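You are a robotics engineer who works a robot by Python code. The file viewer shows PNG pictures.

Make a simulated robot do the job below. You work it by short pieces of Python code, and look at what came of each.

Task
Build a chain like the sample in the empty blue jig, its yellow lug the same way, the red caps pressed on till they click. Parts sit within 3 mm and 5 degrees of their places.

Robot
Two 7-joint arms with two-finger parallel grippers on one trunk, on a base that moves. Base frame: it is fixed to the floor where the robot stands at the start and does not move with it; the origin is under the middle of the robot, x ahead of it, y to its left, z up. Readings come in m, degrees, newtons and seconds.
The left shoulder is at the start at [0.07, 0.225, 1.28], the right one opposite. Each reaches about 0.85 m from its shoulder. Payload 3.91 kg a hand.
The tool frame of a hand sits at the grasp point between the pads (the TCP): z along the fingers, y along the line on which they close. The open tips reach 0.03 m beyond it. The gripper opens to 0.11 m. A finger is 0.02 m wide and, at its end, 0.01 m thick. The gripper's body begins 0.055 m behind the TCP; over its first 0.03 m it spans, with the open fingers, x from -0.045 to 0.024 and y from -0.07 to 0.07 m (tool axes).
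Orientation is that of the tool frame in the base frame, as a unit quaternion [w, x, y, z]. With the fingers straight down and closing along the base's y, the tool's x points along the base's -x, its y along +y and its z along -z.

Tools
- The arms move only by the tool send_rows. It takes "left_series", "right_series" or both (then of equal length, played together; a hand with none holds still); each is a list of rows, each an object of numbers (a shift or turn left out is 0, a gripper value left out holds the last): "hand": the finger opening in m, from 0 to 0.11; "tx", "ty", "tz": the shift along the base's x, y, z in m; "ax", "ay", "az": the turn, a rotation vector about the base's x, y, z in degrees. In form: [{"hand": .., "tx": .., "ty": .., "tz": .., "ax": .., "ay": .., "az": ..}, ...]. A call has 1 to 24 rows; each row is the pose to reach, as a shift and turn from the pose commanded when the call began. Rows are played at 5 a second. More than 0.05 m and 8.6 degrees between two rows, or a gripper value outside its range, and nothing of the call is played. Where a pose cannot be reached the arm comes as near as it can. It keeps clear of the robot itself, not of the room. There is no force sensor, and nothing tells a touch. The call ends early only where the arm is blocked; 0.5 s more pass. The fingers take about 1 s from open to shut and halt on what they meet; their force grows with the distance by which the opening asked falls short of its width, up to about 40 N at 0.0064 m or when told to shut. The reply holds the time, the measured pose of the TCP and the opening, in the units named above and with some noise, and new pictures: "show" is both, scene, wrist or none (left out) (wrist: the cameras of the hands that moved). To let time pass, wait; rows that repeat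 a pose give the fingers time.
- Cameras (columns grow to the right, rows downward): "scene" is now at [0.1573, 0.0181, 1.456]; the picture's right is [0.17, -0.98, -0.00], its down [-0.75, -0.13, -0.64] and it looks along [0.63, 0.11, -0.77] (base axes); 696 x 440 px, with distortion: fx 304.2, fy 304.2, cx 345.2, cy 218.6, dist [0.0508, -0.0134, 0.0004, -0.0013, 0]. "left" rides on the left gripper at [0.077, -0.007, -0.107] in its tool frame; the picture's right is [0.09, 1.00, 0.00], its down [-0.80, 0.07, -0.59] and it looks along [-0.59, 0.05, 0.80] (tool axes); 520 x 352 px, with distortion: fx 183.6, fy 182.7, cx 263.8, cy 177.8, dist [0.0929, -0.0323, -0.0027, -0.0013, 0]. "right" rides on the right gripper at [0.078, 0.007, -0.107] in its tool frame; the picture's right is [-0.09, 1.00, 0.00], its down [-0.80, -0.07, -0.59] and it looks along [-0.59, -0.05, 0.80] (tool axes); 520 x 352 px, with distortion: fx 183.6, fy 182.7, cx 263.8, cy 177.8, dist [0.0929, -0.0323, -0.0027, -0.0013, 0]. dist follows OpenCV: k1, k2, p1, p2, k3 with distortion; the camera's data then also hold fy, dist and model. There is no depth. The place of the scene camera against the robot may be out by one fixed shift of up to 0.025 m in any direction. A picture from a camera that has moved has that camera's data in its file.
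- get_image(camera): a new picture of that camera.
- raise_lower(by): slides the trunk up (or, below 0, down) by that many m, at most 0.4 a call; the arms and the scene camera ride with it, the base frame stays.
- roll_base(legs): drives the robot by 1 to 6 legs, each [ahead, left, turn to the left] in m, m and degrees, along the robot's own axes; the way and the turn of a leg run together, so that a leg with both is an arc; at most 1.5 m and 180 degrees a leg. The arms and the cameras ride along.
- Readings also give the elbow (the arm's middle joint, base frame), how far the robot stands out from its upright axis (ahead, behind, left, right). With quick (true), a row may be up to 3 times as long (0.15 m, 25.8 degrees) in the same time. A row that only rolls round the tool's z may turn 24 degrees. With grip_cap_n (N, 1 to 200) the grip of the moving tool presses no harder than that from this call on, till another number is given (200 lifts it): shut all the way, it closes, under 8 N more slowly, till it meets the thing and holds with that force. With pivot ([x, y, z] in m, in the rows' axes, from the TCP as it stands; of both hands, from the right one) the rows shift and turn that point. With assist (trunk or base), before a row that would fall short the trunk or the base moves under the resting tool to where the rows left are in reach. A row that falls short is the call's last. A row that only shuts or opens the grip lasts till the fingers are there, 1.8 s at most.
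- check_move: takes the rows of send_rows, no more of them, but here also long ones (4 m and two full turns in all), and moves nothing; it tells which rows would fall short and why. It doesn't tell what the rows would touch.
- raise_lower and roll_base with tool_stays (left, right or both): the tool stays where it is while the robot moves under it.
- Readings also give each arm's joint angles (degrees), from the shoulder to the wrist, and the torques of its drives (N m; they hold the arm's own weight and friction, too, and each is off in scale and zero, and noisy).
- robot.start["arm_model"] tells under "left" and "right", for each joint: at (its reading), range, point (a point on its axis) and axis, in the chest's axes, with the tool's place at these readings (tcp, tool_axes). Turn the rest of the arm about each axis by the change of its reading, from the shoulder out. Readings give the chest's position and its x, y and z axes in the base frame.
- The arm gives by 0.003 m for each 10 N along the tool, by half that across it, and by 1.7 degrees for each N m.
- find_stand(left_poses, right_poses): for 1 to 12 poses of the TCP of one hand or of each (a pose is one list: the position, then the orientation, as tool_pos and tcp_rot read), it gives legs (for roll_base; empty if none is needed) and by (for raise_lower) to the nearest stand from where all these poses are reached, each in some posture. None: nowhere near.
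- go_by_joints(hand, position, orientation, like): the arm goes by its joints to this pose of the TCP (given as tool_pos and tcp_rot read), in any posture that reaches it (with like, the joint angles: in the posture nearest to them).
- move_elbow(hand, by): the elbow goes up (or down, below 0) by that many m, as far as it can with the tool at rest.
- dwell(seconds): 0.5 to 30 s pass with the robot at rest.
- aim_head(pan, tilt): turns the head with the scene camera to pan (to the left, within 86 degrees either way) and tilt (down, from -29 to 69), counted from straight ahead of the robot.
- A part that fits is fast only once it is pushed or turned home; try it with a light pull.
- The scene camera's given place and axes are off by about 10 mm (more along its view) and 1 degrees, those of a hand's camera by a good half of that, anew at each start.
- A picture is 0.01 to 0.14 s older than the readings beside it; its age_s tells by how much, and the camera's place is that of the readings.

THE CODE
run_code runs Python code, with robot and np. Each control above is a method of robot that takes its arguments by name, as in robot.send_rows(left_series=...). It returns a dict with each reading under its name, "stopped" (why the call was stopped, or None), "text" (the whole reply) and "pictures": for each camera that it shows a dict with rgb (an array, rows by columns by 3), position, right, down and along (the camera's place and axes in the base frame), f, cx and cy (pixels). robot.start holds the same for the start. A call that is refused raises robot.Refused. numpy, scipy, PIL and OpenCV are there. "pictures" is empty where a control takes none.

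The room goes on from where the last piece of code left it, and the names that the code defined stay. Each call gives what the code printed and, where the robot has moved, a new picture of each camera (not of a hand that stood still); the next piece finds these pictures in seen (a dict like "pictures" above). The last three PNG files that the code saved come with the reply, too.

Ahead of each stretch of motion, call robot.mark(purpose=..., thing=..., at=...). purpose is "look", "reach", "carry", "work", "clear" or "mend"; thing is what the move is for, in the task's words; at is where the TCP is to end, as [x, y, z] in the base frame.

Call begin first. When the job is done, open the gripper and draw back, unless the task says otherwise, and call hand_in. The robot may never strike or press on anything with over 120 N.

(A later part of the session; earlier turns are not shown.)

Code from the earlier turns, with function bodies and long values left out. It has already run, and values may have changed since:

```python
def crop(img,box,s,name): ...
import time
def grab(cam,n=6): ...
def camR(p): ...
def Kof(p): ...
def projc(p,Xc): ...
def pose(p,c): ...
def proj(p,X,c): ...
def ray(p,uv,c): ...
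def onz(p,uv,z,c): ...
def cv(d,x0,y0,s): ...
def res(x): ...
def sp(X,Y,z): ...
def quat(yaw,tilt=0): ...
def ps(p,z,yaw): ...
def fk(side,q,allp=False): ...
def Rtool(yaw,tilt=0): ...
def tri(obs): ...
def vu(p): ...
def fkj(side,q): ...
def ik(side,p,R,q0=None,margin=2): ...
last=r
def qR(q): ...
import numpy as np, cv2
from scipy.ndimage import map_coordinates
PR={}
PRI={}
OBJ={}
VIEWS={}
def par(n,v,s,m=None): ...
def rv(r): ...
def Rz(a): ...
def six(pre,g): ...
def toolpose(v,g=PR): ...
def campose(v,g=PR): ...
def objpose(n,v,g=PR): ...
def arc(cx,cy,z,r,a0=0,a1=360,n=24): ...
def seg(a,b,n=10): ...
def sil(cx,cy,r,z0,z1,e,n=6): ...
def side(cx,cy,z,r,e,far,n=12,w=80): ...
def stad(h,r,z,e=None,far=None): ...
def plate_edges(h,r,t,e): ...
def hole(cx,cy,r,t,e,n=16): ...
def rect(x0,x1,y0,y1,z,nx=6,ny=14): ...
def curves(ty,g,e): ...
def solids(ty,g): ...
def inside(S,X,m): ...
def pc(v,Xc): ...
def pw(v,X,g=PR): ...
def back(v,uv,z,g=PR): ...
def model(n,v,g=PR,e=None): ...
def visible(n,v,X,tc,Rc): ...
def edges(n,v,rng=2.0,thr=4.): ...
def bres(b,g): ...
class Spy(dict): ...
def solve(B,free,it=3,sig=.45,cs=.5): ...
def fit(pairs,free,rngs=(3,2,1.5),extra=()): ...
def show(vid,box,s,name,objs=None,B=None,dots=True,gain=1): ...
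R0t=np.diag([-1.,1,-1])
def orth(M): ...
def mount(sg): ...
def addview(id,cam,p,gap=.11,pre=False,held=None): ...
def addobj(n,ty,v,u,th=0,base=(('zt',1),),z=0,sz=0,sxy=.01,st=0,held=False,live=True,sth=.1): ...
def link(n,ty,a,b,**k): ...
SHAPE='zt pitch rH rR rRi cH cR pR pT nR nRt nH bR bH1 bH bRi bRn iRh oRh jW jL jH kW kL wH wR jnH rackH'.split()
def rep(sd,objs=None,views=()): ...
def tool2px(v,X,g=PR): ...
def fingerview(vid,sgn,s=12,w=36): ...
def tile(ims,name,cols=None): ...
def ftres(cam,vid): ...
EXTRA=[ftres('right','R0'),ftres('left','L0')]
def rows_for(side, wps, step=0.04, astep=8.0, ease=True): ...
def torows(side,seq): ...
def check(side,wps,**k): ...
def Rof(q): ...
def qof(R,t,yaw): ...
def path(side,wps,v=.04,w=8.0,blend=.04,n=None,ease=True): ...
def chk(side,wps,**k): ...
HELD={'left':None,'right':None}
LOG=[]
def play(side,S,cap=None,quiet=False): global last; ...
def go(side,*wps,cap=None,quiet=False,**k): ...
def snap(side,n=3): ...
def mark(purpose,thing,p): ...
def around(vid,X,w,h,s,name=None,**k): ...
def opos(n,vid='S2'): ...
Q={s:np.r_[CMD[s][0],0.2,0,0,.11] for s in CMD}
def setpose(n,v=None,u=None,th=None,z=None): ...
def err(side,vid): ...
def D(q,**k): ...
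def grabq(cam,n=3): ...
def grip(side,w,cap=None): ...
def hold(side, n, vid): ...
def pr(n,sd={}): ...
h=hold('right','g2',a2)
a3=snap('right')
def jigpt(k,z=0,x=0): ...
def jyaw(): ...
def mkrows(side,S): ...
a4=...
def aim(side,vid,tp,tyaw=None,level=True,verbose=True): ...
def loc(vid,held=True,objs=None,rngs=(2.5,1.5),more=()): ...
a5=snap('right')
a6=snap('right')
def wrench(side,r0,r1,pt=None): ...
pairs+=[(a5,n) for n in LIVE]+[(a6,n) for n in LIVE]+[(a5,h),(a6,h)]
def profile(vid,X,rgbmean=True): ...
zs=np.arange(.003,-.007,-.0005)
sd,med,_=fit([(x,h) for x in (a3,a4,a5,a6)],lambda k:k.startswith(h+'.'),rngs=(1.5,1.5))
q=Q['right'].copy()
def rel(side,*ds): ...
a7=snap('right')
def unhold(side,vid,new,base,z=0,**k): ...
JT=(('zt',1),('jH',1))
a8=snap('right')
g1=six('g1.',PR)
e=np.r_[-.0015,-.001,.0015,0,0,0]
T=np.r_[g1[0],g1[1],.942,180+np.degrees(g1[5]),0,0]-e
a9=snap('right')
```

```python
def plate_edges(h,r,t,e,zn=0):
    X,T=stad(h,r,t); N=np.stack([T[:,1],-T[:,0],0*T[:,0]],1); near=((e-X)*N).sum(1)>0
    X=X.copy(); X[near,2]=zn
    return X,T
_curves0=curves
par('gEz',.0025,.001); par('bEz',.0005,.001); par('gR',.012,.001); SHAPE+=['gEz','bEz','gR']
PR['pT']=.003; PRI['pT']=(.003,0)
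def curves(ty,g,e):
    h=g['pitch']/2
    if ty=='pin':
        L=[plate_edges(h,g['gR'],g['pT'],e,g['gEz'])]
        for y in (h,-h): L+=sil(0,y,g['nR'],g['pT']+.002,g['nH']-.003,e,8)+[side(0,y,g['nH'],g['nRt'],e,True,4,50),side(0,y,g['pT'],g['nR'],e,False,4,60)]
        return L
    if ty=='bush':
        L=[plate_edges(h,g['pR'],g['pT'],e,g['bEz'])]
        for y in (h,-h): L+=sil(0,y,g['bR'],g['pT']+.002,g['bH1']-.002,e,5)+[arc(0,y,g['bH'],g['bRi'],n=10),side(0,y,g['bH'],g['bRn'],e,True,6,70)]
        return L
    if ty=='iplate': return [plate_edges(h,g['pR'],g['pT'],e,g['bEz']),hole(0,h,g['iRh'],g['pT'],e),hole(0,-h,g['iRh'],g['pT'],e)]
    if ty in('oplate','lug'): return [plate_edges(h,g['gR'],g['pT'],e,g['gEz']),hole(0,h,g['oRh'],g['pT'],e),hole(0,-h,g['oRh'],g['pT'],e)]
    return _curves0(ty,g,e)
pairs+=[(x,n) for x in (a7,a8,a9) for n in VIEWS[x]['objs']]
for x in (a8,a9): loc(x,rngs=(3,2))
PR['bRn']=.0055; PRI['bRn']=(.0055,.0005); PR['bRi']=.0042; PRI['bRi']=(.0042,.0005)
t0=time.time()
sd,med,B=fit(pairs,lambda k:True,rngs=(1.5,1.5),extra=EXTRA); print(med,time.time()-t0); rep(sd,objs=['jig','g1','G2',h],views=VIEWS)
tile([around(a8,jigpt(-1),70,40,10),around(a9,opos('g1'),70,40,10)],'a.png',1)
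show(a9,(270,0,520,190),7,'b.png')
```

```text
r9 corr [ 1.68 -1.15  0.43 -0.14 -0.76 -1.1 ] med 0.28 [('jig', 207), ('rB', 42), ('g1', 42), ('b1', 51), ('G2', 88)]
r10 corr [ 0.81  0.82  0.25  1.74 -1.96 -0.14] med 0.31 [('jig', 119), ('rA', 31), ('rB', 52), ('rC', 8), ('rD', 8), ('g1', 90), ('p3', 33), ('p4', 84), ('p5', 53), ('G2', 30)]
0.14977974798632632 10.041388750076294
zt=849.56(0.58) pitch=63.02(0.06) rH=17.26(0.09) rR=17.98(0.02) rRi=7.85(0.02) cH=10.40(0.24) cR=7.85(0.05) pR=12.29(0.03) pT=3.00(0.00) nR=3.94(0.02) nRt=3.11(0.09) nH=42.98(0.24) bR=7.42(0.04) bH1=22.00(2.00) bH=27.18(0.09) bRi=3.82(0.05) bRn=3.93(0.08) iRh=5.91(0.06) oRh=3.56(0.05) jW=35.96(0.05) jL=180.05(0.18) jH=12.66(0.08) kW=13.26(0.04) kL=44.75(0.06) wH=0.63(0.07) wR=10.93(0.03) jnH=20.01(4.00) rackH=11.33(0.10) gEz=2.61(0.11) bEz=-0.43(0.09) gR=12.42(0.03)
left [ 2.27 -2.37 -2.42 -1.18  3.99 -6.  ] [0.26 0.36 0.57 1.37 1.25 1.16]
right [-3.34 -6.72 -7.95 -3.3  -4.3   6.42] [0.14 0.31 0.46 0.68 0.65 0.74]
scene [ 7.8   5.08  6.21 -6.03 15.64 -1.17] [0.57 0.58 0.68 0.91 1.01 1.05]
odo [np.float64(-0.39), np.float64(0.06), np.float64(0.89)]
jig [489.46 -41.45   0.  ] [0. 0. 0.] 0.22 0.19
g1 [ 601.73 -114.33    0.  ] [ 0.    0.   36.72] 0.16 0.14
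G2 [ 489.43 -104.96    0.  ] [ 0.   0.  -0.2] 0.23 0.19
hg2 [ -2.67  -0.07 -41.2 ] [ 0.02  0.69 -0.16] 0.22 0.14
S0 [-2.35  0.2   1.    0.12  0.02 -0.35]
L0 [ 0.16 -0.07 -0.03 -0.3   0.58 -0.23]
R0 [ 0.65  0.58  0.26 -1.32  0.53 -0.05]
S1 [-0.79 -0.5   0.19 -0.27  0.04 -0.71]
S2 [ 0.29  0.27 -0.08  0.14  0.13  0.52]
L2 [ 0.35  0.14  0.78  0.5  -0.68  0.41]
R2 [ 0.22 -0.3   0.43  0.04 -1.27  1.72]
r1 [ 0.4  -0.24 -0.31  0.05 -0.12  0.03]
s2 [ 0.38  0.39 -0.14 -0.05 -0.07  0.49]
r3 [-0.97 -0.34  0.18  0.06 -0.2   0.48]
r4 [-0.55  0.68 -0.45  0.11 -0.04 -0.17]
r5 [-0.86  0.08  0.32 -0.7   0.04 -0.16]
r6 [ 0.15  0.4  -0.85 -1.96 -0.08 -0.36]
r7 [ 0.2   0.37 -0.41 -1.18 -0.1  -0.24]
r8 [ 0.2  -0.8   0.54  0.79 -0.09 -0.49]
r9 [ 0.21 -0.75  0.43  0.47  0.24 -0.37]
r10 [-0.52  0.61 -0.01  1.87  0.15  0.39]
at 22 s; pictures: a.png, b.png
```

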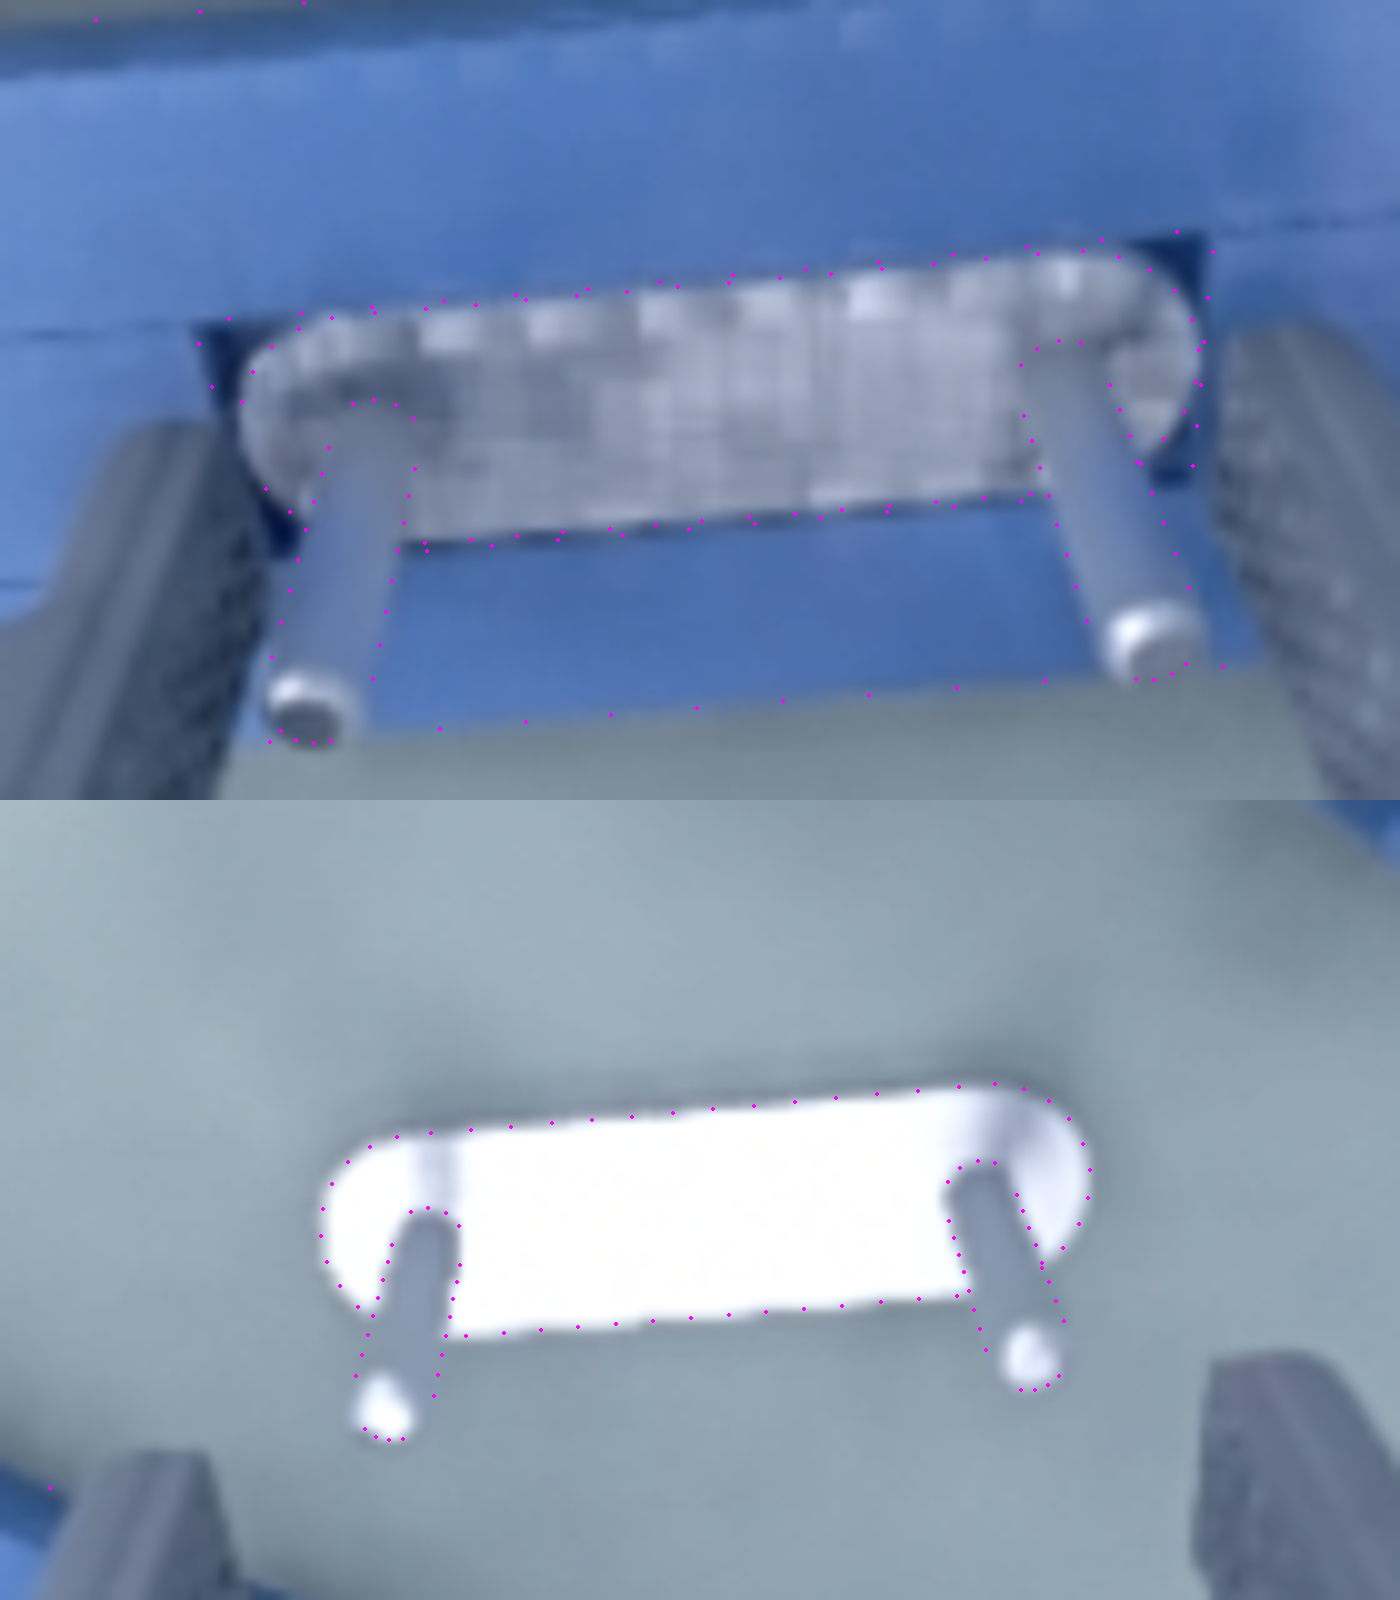

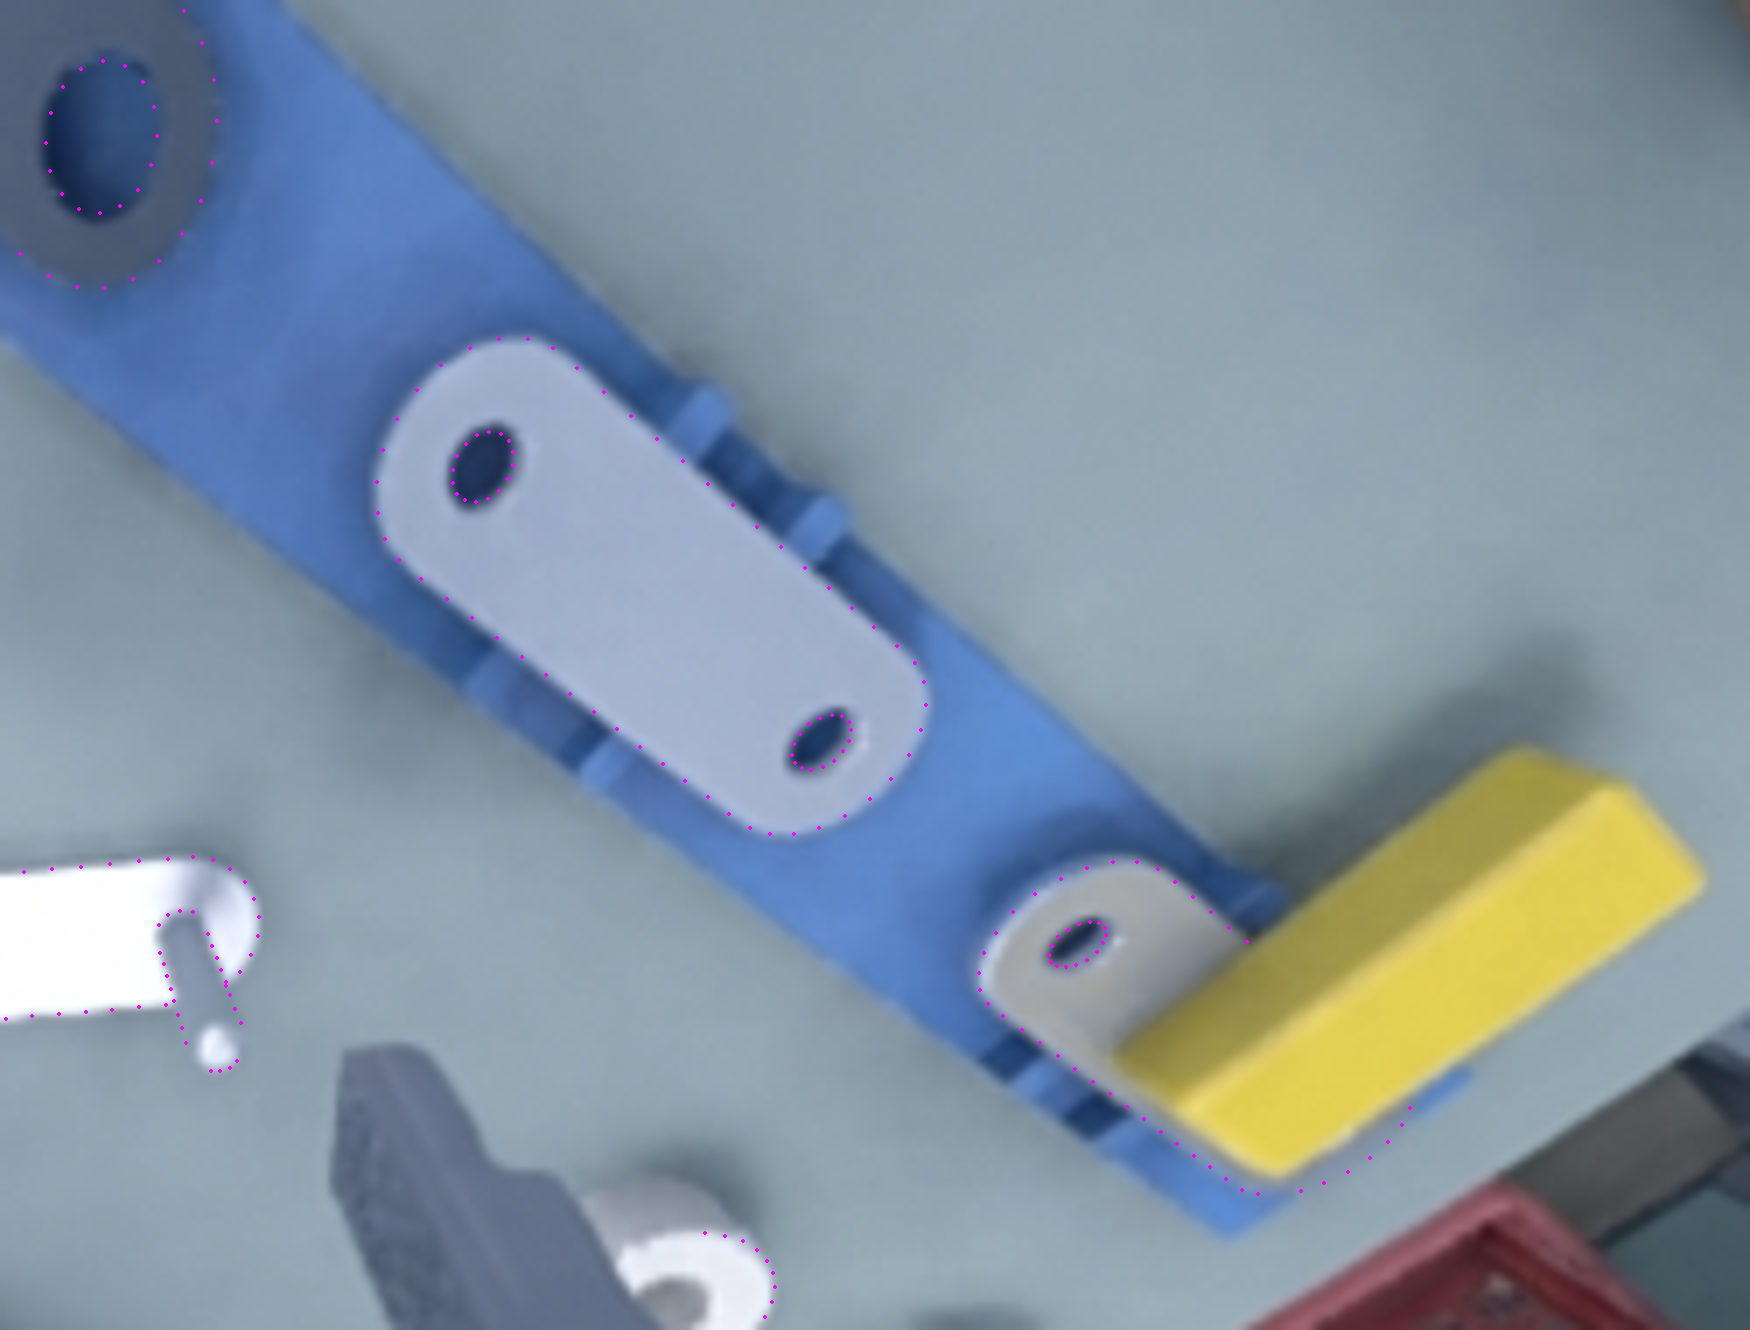

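```python
def terr(vid):
    v=VIEWS[vid]; Rt,tt=toolpose(v); return qof(Rt,tt,v['cmd'][3])-v['cmd'][:6]
SC=np.array([1e3,1e3,1e3,1,1,1])
for l in LOG: print(l[0],(terr(l[0])*SC).round(2))
E0={'right':np.array([-.0028,-.0007,.0015,.15,.2,-.15])}
g1=six('g1.',PR); e=E0['right']
T=np.r_[g1[0],g1[1],PR['zt']+.042,180+np.degrees(g1[5]),0,0]-e
go('right',D(T,z=T[2]+.03),D(T),v=.02,blend=.01); b1_=snap('right'); loc(b1_)
print((terr(b1_)*SC).round(2))
grip('right',0,cap=25)
h=hold('right','g1',b1_); pr(h); PRI[h+'.2']=(PR[h+'.2'],.0008)
b2_=snap('right'); loc(b2_); print((terr(b2_)*SC).round(2))
def plan_place(side,tp,tyaw,toolyaw,e):
    # commanded pose that puts the held part level at tp
    d=six(HELD[side]+'.',PR); Rl=rv([d[3],d[4],0])@Rz(d[5])
    th=np.radians(toolyaw)+d[5]
    if tyaw is not None: th+=(np.radians(tyaw)-th+np.pi/2)%np.pi-np.pi/2
    Rt=Rz(th)@Rl.T; return qof(Rt@R0t,np.array(tp)-Rt@d[:3],toolyaw)-e
T=plan_place('right',jigpt(1,.008),jyaw(),180,e)
W=[dict(z=.955),D(T,z=.955),D(T)]
print(chk('right',W,blend=.025,v=.03))
mark('carry','the second grey pin link, to the left pocket of the jig',jigpt(1,.039))
go('right',*W,blend=.025,v=.03); b3_=snap('right'); loc(b3_,more=[(b2_,h)])
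T=aim('right',b3_,jigpt(1,.0015),jyaw())
tile([around(b2_,opos(h,b2_),70,40,10),around(b3_,jigpt(1),70,40,10)],'a.png',1)
```

```text
r1 [-2.57 -1.08  1.35  0.38 -0.11 -0.05]
r3 [-1.38 -0.38  1.24  0.19 -0.04 -0.22]
r4 [-1.69 -0.36  2.83  0.22 -0.27 -0.31]
r5 [-2.81 -2.12  1.74  0.07  0.33 -0.21]
r6 [-2.96 -0.63  1.23  0.14  0.27 -0.26]
r7 [-3.23 -0.09  5.43  0.23 -0.1  -0.7 ]
r8 [-2.96  0.23  2.26  0.16  0.05  0.14]
r9 [-2.83 -0.23  1.73  0.16  0.13  0.24]
r10 [-2.77 -1.08  2.25  0.23  0.2  -0.17]
["right joints allow a turn about the tool's z of: [220.0, -140.0]"]
t 23.4 rows 4 read-cmd [-2.92 -1.77  1.24 -0.12  0.04  0.05] gap 0.0844 q [102.6, 18.7, -129.0, 112.4, -53.3, -1.8, -37.2] tq [16.41, 2.22, 6.26, 0.85, -0.05, -0.09, 0.07] chest z 1.2788
r11 pose [ 601.99 -114.67  891.59  216.42   -0.14    0.19] cam-cmd [-2.55 -1.04  1.53 -0.15  0.06  0.04]
r11 corr [ 0.02 -0.88 -0.95  0.91  0.72  1.95] med 0.23 [('jig', 61), ('rB', 52), ('g1', 83), ('p3', 24), ('p4', 84), ('p5', 48)]
[-2.52 -1.92  0.58 -0.04  0.06 -0.02]
["right joints allow a turn about the tool's z of: [220.0, -140.0]"]
t 24.7 rows 1 read-cmd [-2.85 -1.48  1.14 -0.01  0.19  0.11] gap 0.0705 q [102.5, 18.6, -129.0, 112.1, -53.4, -1.6, -37.2] tq [15.73, 2.16, 5.7, 0.53, -0.1, -0.11, 0.01] chest z 1.2788
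hg1 [ -0.4   -1.24 -41.08] [  -0.13   -0.14 -179.81] sd [0. 0. 0.]
r12 pose [ 603.05 -115.82  891.43  216.55   -0.04    0.2 ] cam-cmd [-1.49 -2.19  1.37 -0.02  0.16  0.05]
r12 corr [-0.97  0.54 -0.7   1.38  1.33  0.07] med 0.23 [('jig', 60), ('rB', 52), ('p3', 23), ('p4', 82), ('p5', 47), ('hg1', 76)]
hg1 [ -0.22  -0.23 -41.01] [  -0.14   -0.23 -179.73] sd [0.17 0.11 0.28]
[-2.46 -1.65  0.67 -0.02  0.18 -0.06]
every row is in reach
["right joints allow a turn about the tool's z of: [150.0, -150.0]"]
t 27.1 rows 10 read-cmd [-2.29 -0.89  0.67  0.11 -0.11  0.01] gap 0.0705 q [93.9, -5.8, -113.8, 111.1, -66.5, -5.3, 25.7] tq [13.33, 2.52, 7.05, 0.35, 0.13, 0.0, -0.05] chest z 1.2816
r13 pose [489.3   22.65 910.91 179.74  -0.34   0.27] cam-cmd [-2.57  0.51  1.18  0.16  0.09 -0.02]
r13 corr [-0.94 -0.17 -0.63 -1.92 -0.54 -0.55] med 0.21 [('jig', 160), ('rA', 43), ('rB', 34), ('c1', 30), ('c2', 30), ('c3', 30), ('G2', 87), ('hg1', 81)]
hg1 [ -0.21  -0.22 -41.16] [  -0.04   -0.14 -179.56] sd [0.13 0.08 0.2 ]
part - target: mm [-0.62  0.86  5.41] yaw 0.14 tilt [-0.34 -0.24] | tool-cmd [-3.52  0.35  0.55  0.13  0.06  0.09]
at 27 s; pictures: scene, right, a.png
```

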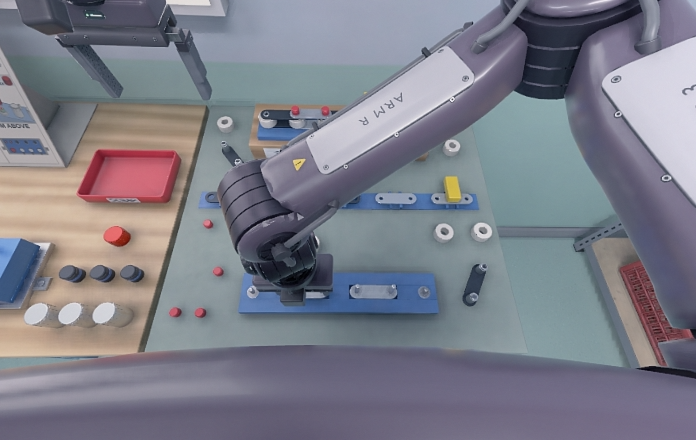

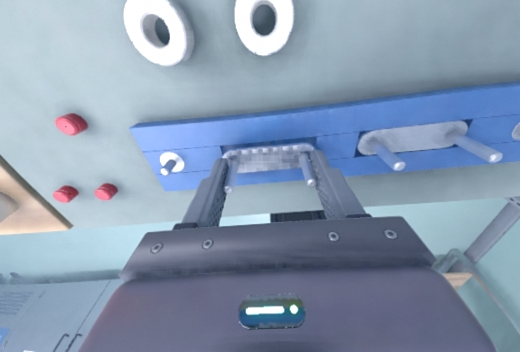

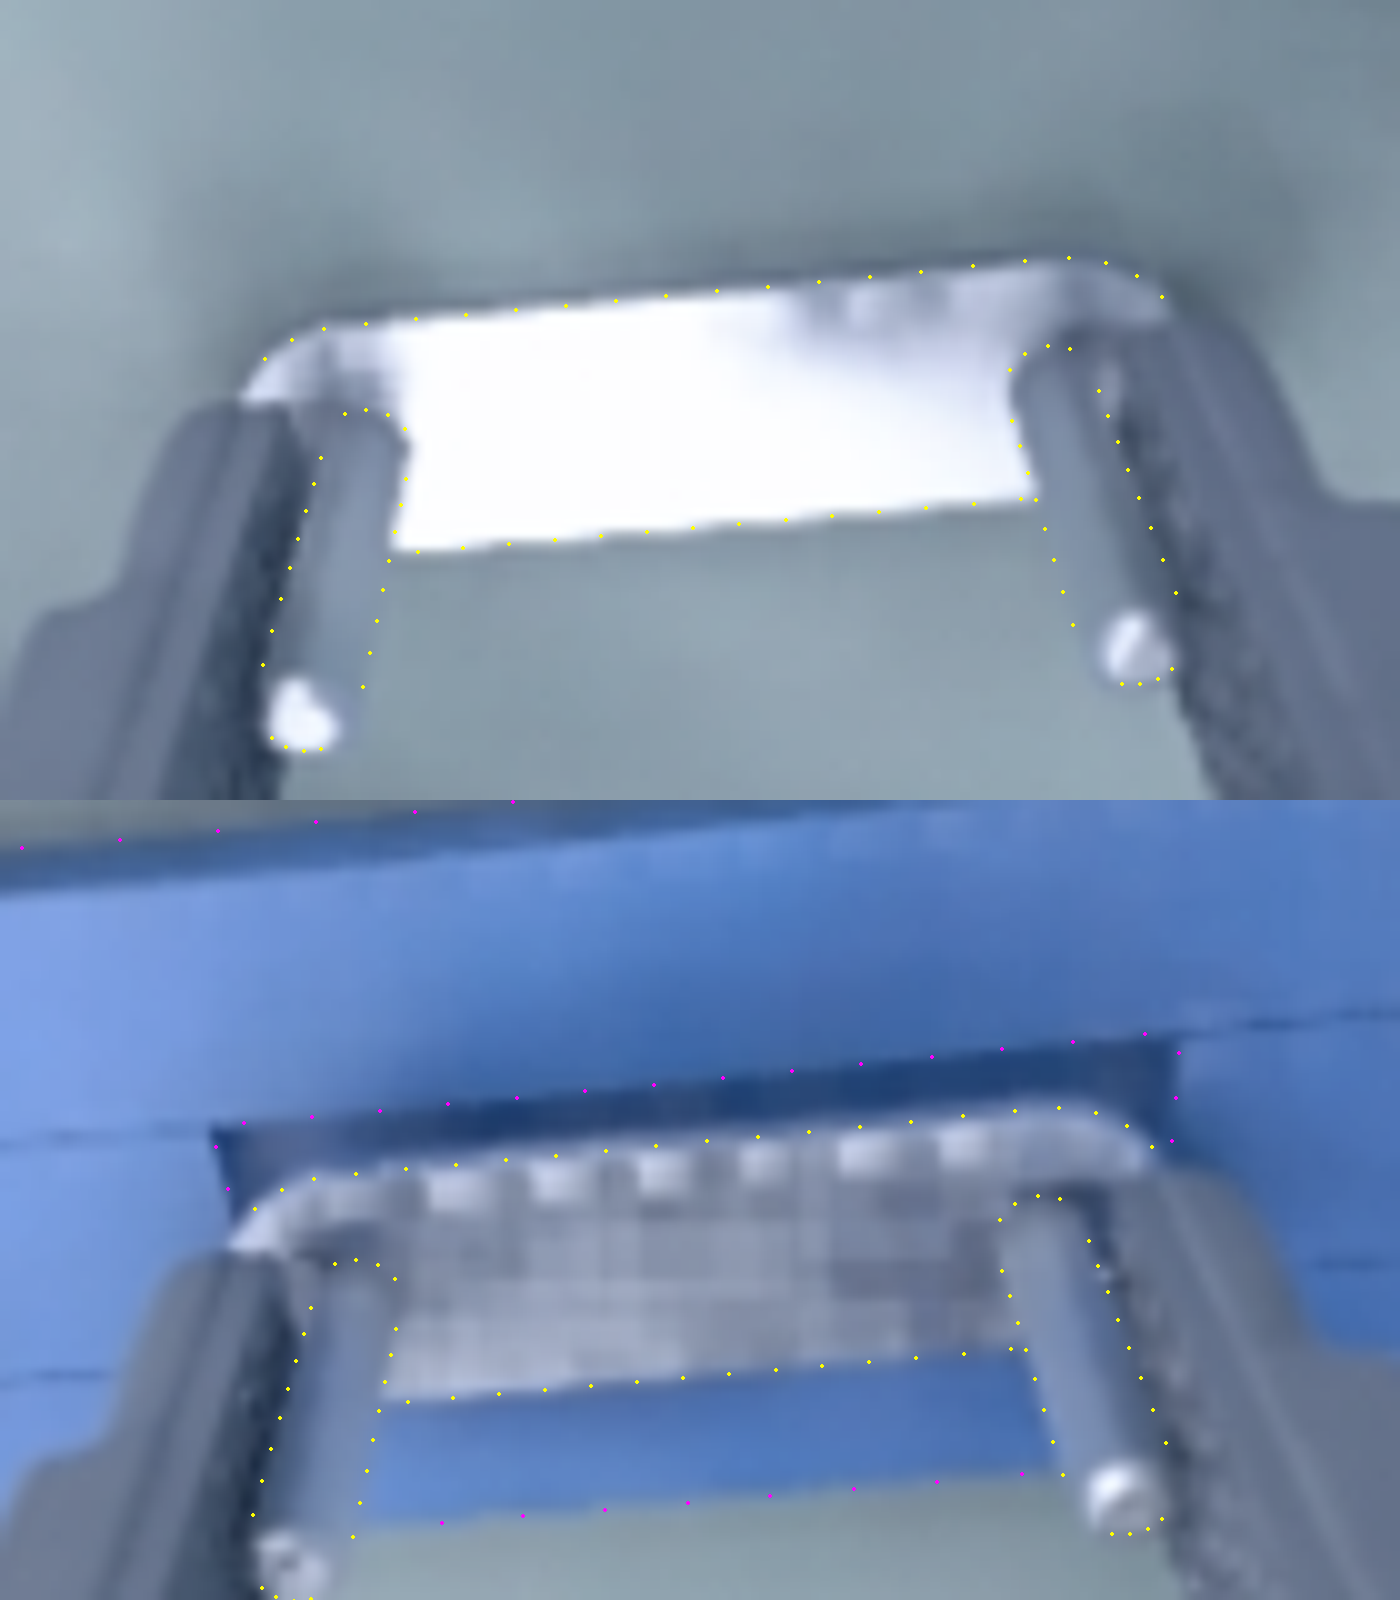

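```python
def lower(side,T,n=3,hand=None):
    q=Q[side]; S=[]
    for i in range(1,n+1):
        f=min(1,i/max(1,n-1)) if n>2 else 1
        if n>2 and i==1: f=.8
        s=q.copy(); s[:6]=q[:6]+f*(T[:6]-q[:6]); s[2]=q[2]+(T[2]-q[2])*i/n; S.append(s)
    return play(side,np.array(S))
def resid(side,vid,tp,tyaw=None):
    R,t=objpose(HELD[side],VIEWS[vid]); th=np.arctan2(R[1,0],R[0,0]); d=0 if tyaw is None else np.degrees((th-np.radians(tyaw)+np.pi/2)%np.pi-np.pi/2)
    return np.r_[(t-tp)*1e3,d]
lower('right',T); r0=last; b4_=snap('right'); loc(b4_,more=[(b2_,h),(b3_,h)])
T=aim('right',b4_,jigpt(1,-.0032),jyaw()); d=resid('right',b4_,jigpt(1),jyaw())
if abs(d[0])<.6 and abs(d[1])<.6:
    lower('right',T); print(wrench('right',r0,last)[0]); b5_=snap('right'); loc(b5_,more=[(b2_,h),(b3_,h),(b4_,h)]); aim('right',b5_,jigpt(1,-.003),jyaw())
    around(b5_,jigpt(1),70,40,10,'a.png')
```

```text
["right joints allow a turn about the tool's z of: [150.0, -150.0]"]
t 28.1 rows 3 read-cmd [-1.26  0.07  1.38  0.13 -0.17 -0.14] gap 0.0705 q [93.3, -5.4, -114.6, 110.9, -65.5, -6.1, 24.9] tq [13.23, 2.29, 6.82, 1.12, 0.11, -0.17, -0.02] chest z 1.2815
r14 pose [490.41  20.74 904.54 179.79  -0.27  -0.07] cam-cmd [-2.24 -0.29  0.22  0.35 -0.08 -0.02]
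r14 corr [-1.02  0.69 -0.19 -0.89 -0.67 -1.06] med 0.22 [('jig', 153), ('rA', 44), ('rB', 36), ('c1', 30), ('c2', 30), ('c3', 30), ('G2', 89), ('hg1', 81)]
hg1 [ -0.32  -0.21 -41.12] [  -0.03   -0.1  -179.43] sd [0.1  0.07 0.17]
part - target: mm [0.49 0.09 4.21] yaw 0.3 tilt [ 0.05 -0.21] | tool-cmd [-3.26  0.4   0.02  0.29 -0.12  0.03]
["right joints allow a turn about the tool's z of: [150.0, -150.0]"]
t 28.9 rows 3 read-cmd [-1.07 -0.05  5.39 -0.03 -0.52 -0.29] gap 0.0705 q [93.1, -5.2, -114.6, 110.9, -65.5, -6.4, 25.3] tq [11.38, 1.63, 5.2, 0.88, 0.35, -0.2, -0.07] chest z 1.2817
[ 0.5257 -2.0769  8.3517]
r15 pose [489.44  20.85 904.11 179.22  -0.38  -0.21] cam-cmd [-2.88 -0.14  4.    0.08 -0.4  -0.21]
r15 corr [-0.2   0.41 -0.04 -0.3  -0.88 -0.74] med 0.23 [('jig', 153), ('rA', 45), ('rB', 35), ('c1', 30), ('c2', 30), ('c3', 30), ('G2', 90), ('hg1', 83)]
hg1 [ -0.35  -0.21 -41.12] [  -0.02   -0.06 -179.38] sd [0.09 0.06 0.15]
part - target: mm [0.46 0.03 3.73] yaw -0.21 tilt [ 0.21 -0.37] | tool-cmd [-3.08  0.27  3.96  0.03 -0.46 -0.19]
at 29 s; pictures: scene, right, a.png
```

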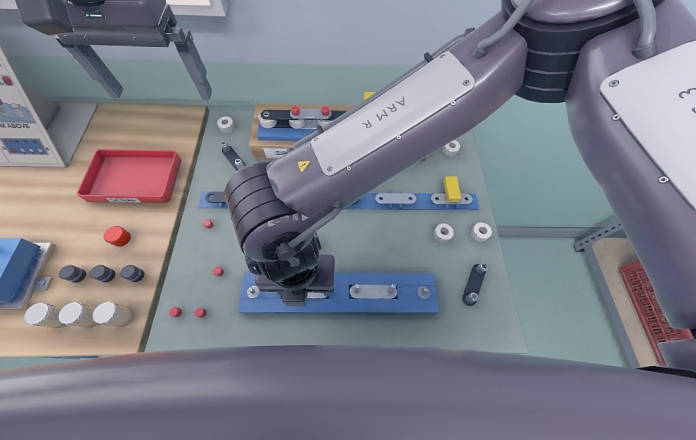

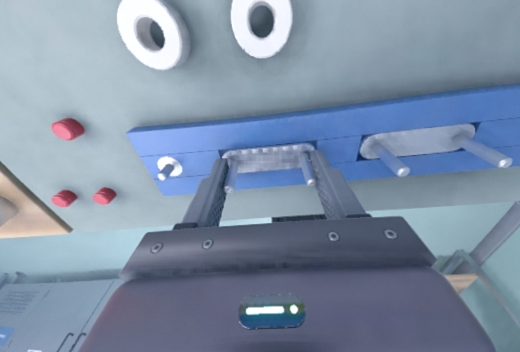

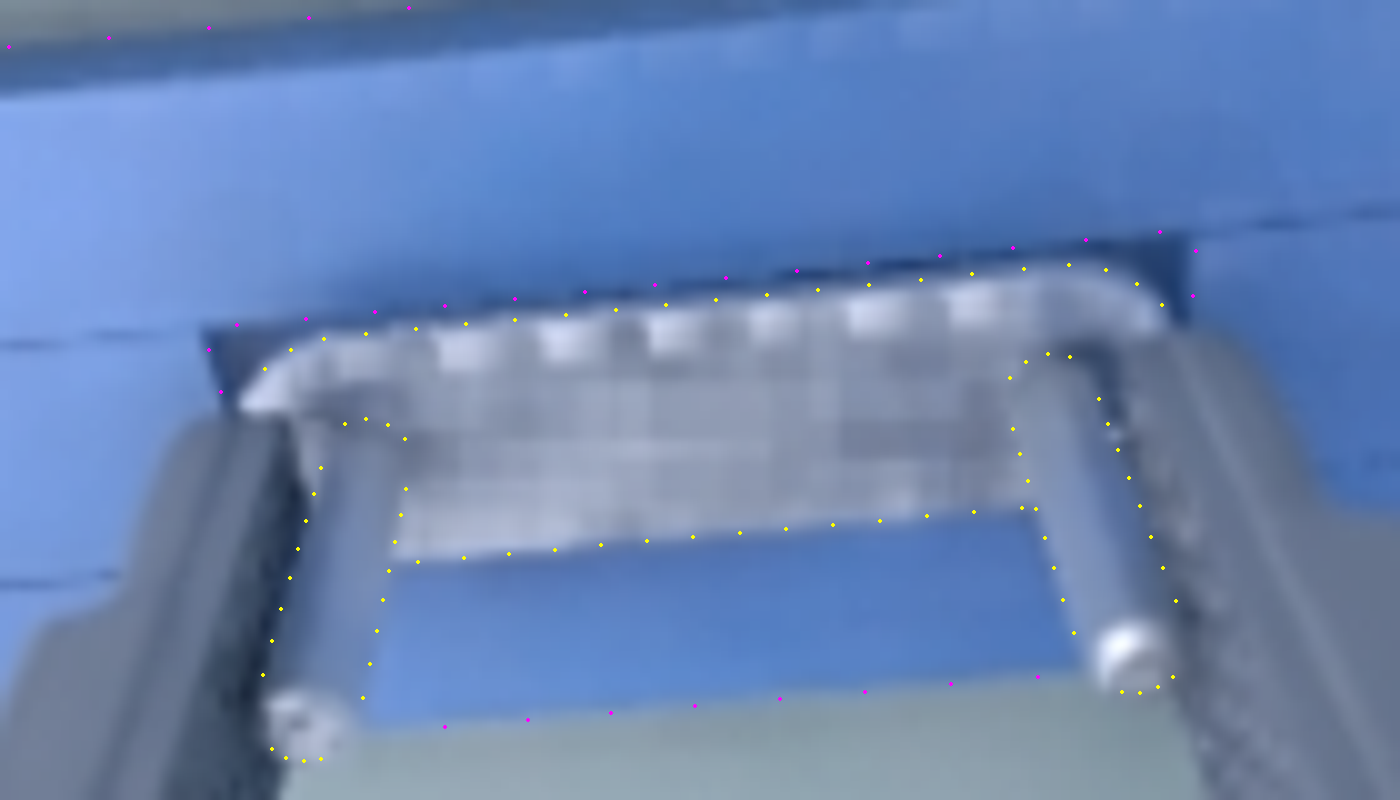

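```python
play('right',rel('right',(-.1,0,3.6),(-.6,0,3.6),(-.6,0,2),(-.6,0,0.7)))
print(wrench('right',r0,last)[0]); b6_=snap('right'); loc(b6_,more=[(b2_,h),(b3_,h),(b4_,h)]); aim('right',b6_,jigpt(1,-.003),jyaw())
tile([around(b6_,jigpt(1),70,35,10,dots=False),around(b6_,jigpt(-1,.01),70,35,10,dots=False)],'a.png',1)
```

```text
["right joints allow a turn about the tool's z of: [150.0, -150.0]"]
t 30.1 rows 4 read-cmd [-2.48  0.55  1.59  0.08  0.09 -0.01] gap 0.0705 q [92.9, -5.3, -114.7, 110.4, -65.4, -5.9, 24.8] tq [13.74, 2.27, 6.82, 1.38, 0.05, -0.05, 0.06] chest z 1.2815
[ 0.5055  0.758  -1.4389]
r16 pose [490.25  22.3  903.4  179.21   0.29  -0.03] cam-cmd [-1.47  1.31  2.59  0.07  0.27 -0.03]
r16 corr [-0.96 -0.76 -1.35 -1.32 -0.82  1.47] med 0.22 [('jig', 160), ('rA', 43), ('rB', 34), ('c1', 30), ('c2', 30), ('c3', 30), ('G2', 89), ('hg1', 80)]
hg1 [ -0.28  -0.21 -41.18] [  -0.     -0.08 -179.44] sd [0.09 0.06 0.15]
part - target: mm [-0.07  0.15  1.66] yaw -0.15 tilt [-0.03  0.32] | tool-cmd [-2.43  0.55  1.24  0.15  0.22  0.05]
at 30 s; pictures: scene, a.png
```

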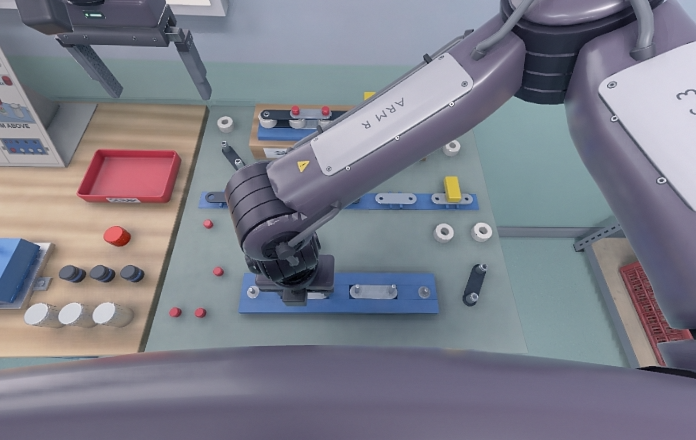

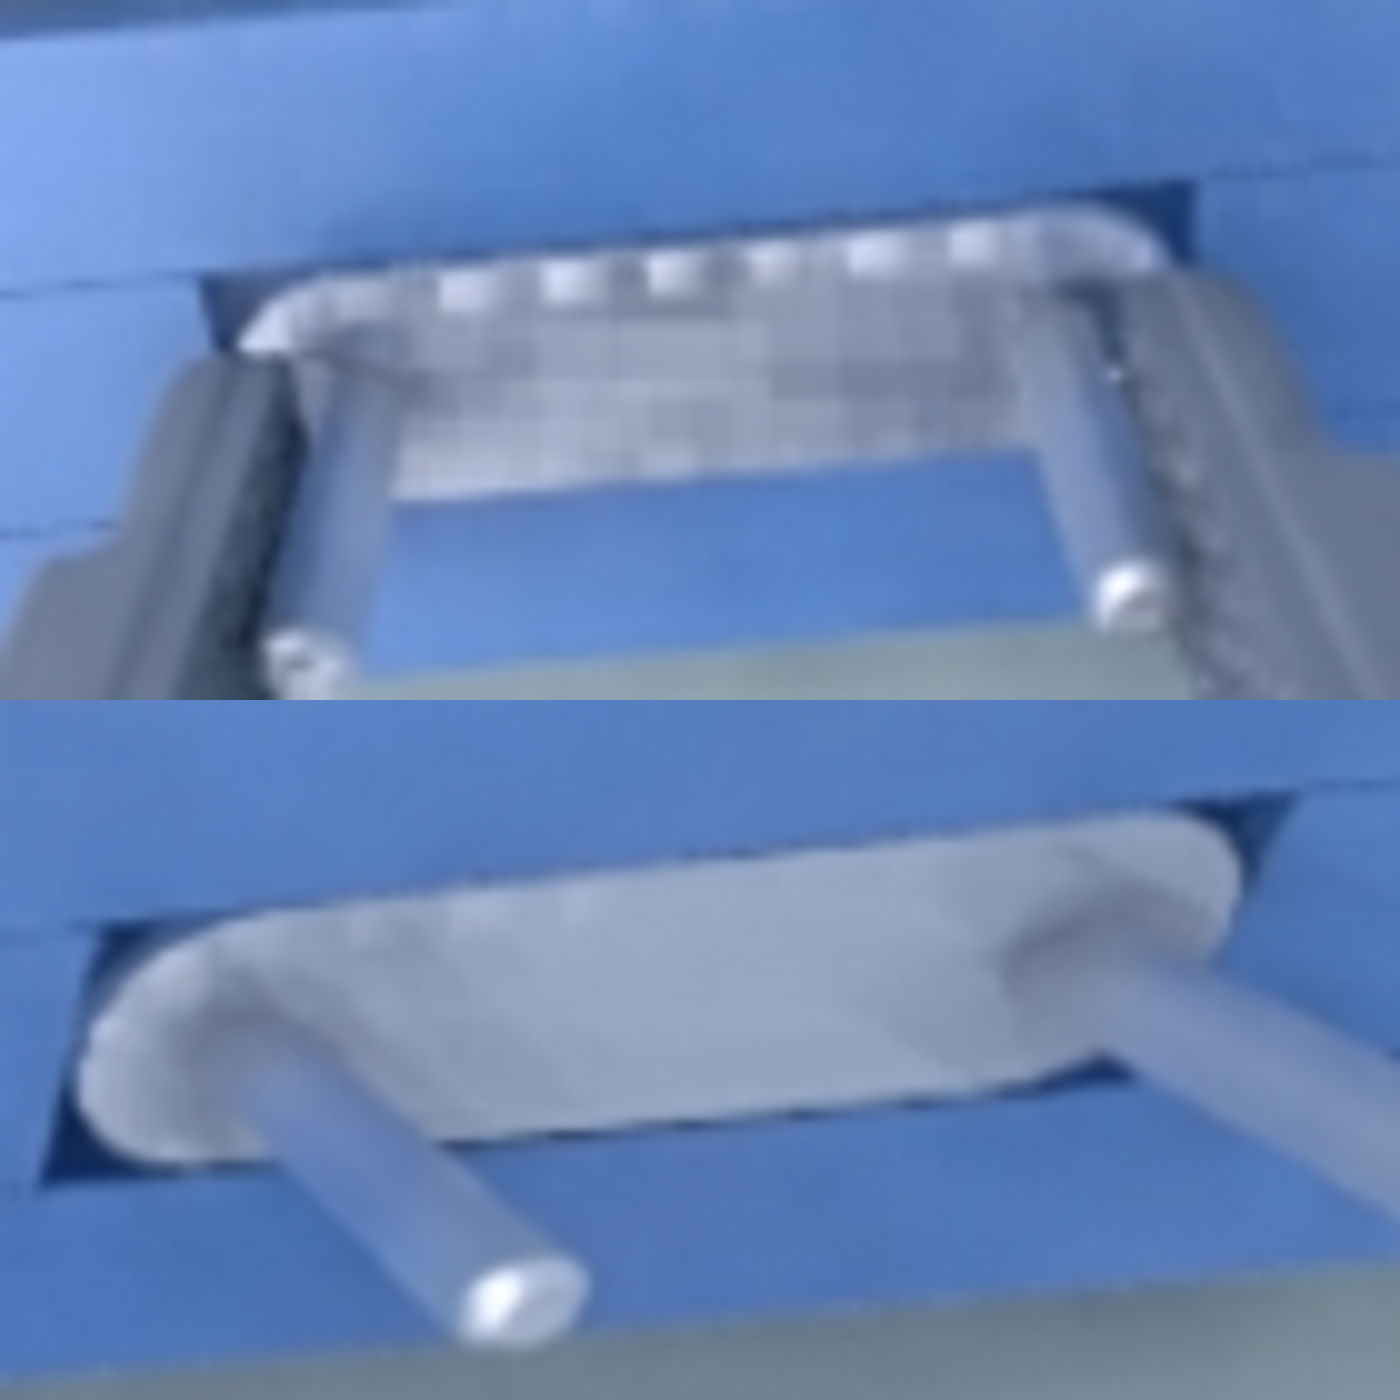

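```python
play('right',rel('right',(0,0,-1.0)))
mark('clear','the second grey pin link in the left pocket',Q['right'][:3]+[0,0,.05])
grip('right',.086)
unhold('right',b6_,'G1',JT+(('kD',-1),))
b7_=snap('right')
b1=six('b1.',PR); e=E0['right']
mark('reach','the black bush link at the right',(b1[0],b1[1],PR['zt']+.037))
T=np.r_[b1[0],b1[1],.925,180+np.degrees(b1[5]),0,0]-e
W=[dict(z=.962),D(T,z=.962,hand=.096),D(T)]
print(chk('right',W,blend=.025,v=.04))
go('right',*W,blend=.025,v=.04)
c1_=snap('right'); s4=snap('scene')
loc(b7_); loc(c1_,rngs=(3,2))
tile([around(c1_,opos('b1')+[0,0,.01],60,35,12,dots=False),around(c1_,opos('b1')+[0,0,.01],60,35,12)],'a.png',1)
```

```text
["right joints allow a turn about the tool's z of: [150.0, -150.0]"]
t 30.4 rows 1 read-cmd [-1.2   1.16  2.49  0.21 -0.02  0.01] gap 0.0705 q [92.8, -5.4, -114.8, 110.4, -65.4, -6.1, 24.9] tq [12.23, 0.91, 6.92, 1.92, 0.2, 0.3, 0.09] chest z 1.2816
["right joints allow a turn about the tool's z of: [150.0, -150.0]"]
t 31.3 rows 1 read-cmd [-3.61 -0.72  1.39  0.21 -0.01  0.12] gap 0.0862 q [92.7, -5.5, -114.9, 110.4, -65.4, -6.1, 24.9] tq [12.86, 2.32, 6.87, 0.63, 0.07, -0.02, -0.02] chest z 1.2816
r17 pose [487.98  21.43 900.33 179.35   0.1    0.01] cam-cmd [-3.74  0.44  0.51  0.2   0.07  0.02]
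every row is in reach
["right joints allow a turn about the tool's z of: [260.0, -80.0]"]
t 34.5 rows 12 read-cmd [-1.55 -2.92  2.3   0.17  0.09  0.08] gap 0.0966 q [101.9, 73.7, -127.0, 137.5, -69.4, -16.7, -92.4] tq [9.09, -0.68, 5.07, 2.59, 0.06, 0.01, 0.05] chest z 1.2833
r18 pose [ 508.49 -300.98  925.94  242.52   -0.08    0.39] cam-cmd [-1.87 -1.91  2.44  0.25  0.12  0.24]
r17 corr [-0.18 -0.03  0.35 -1.66 -0.24  0.36] med 0.26 [('jig', 167), ('rA', 43), ('rB', 32), ('c1', 30), ('c2', 30), ('c3', 30), ('G2', 91), ('G1', 92)]
r18 corr [-0.09 -0.61  0.74  0.27  2.44 -1.76] med 0.24 [('jig', 51), ('rC', 38), ('rD', 52), ('b1', 94), ('p5', 31)]
at 35 s; pictures: scene, right, a.png
```

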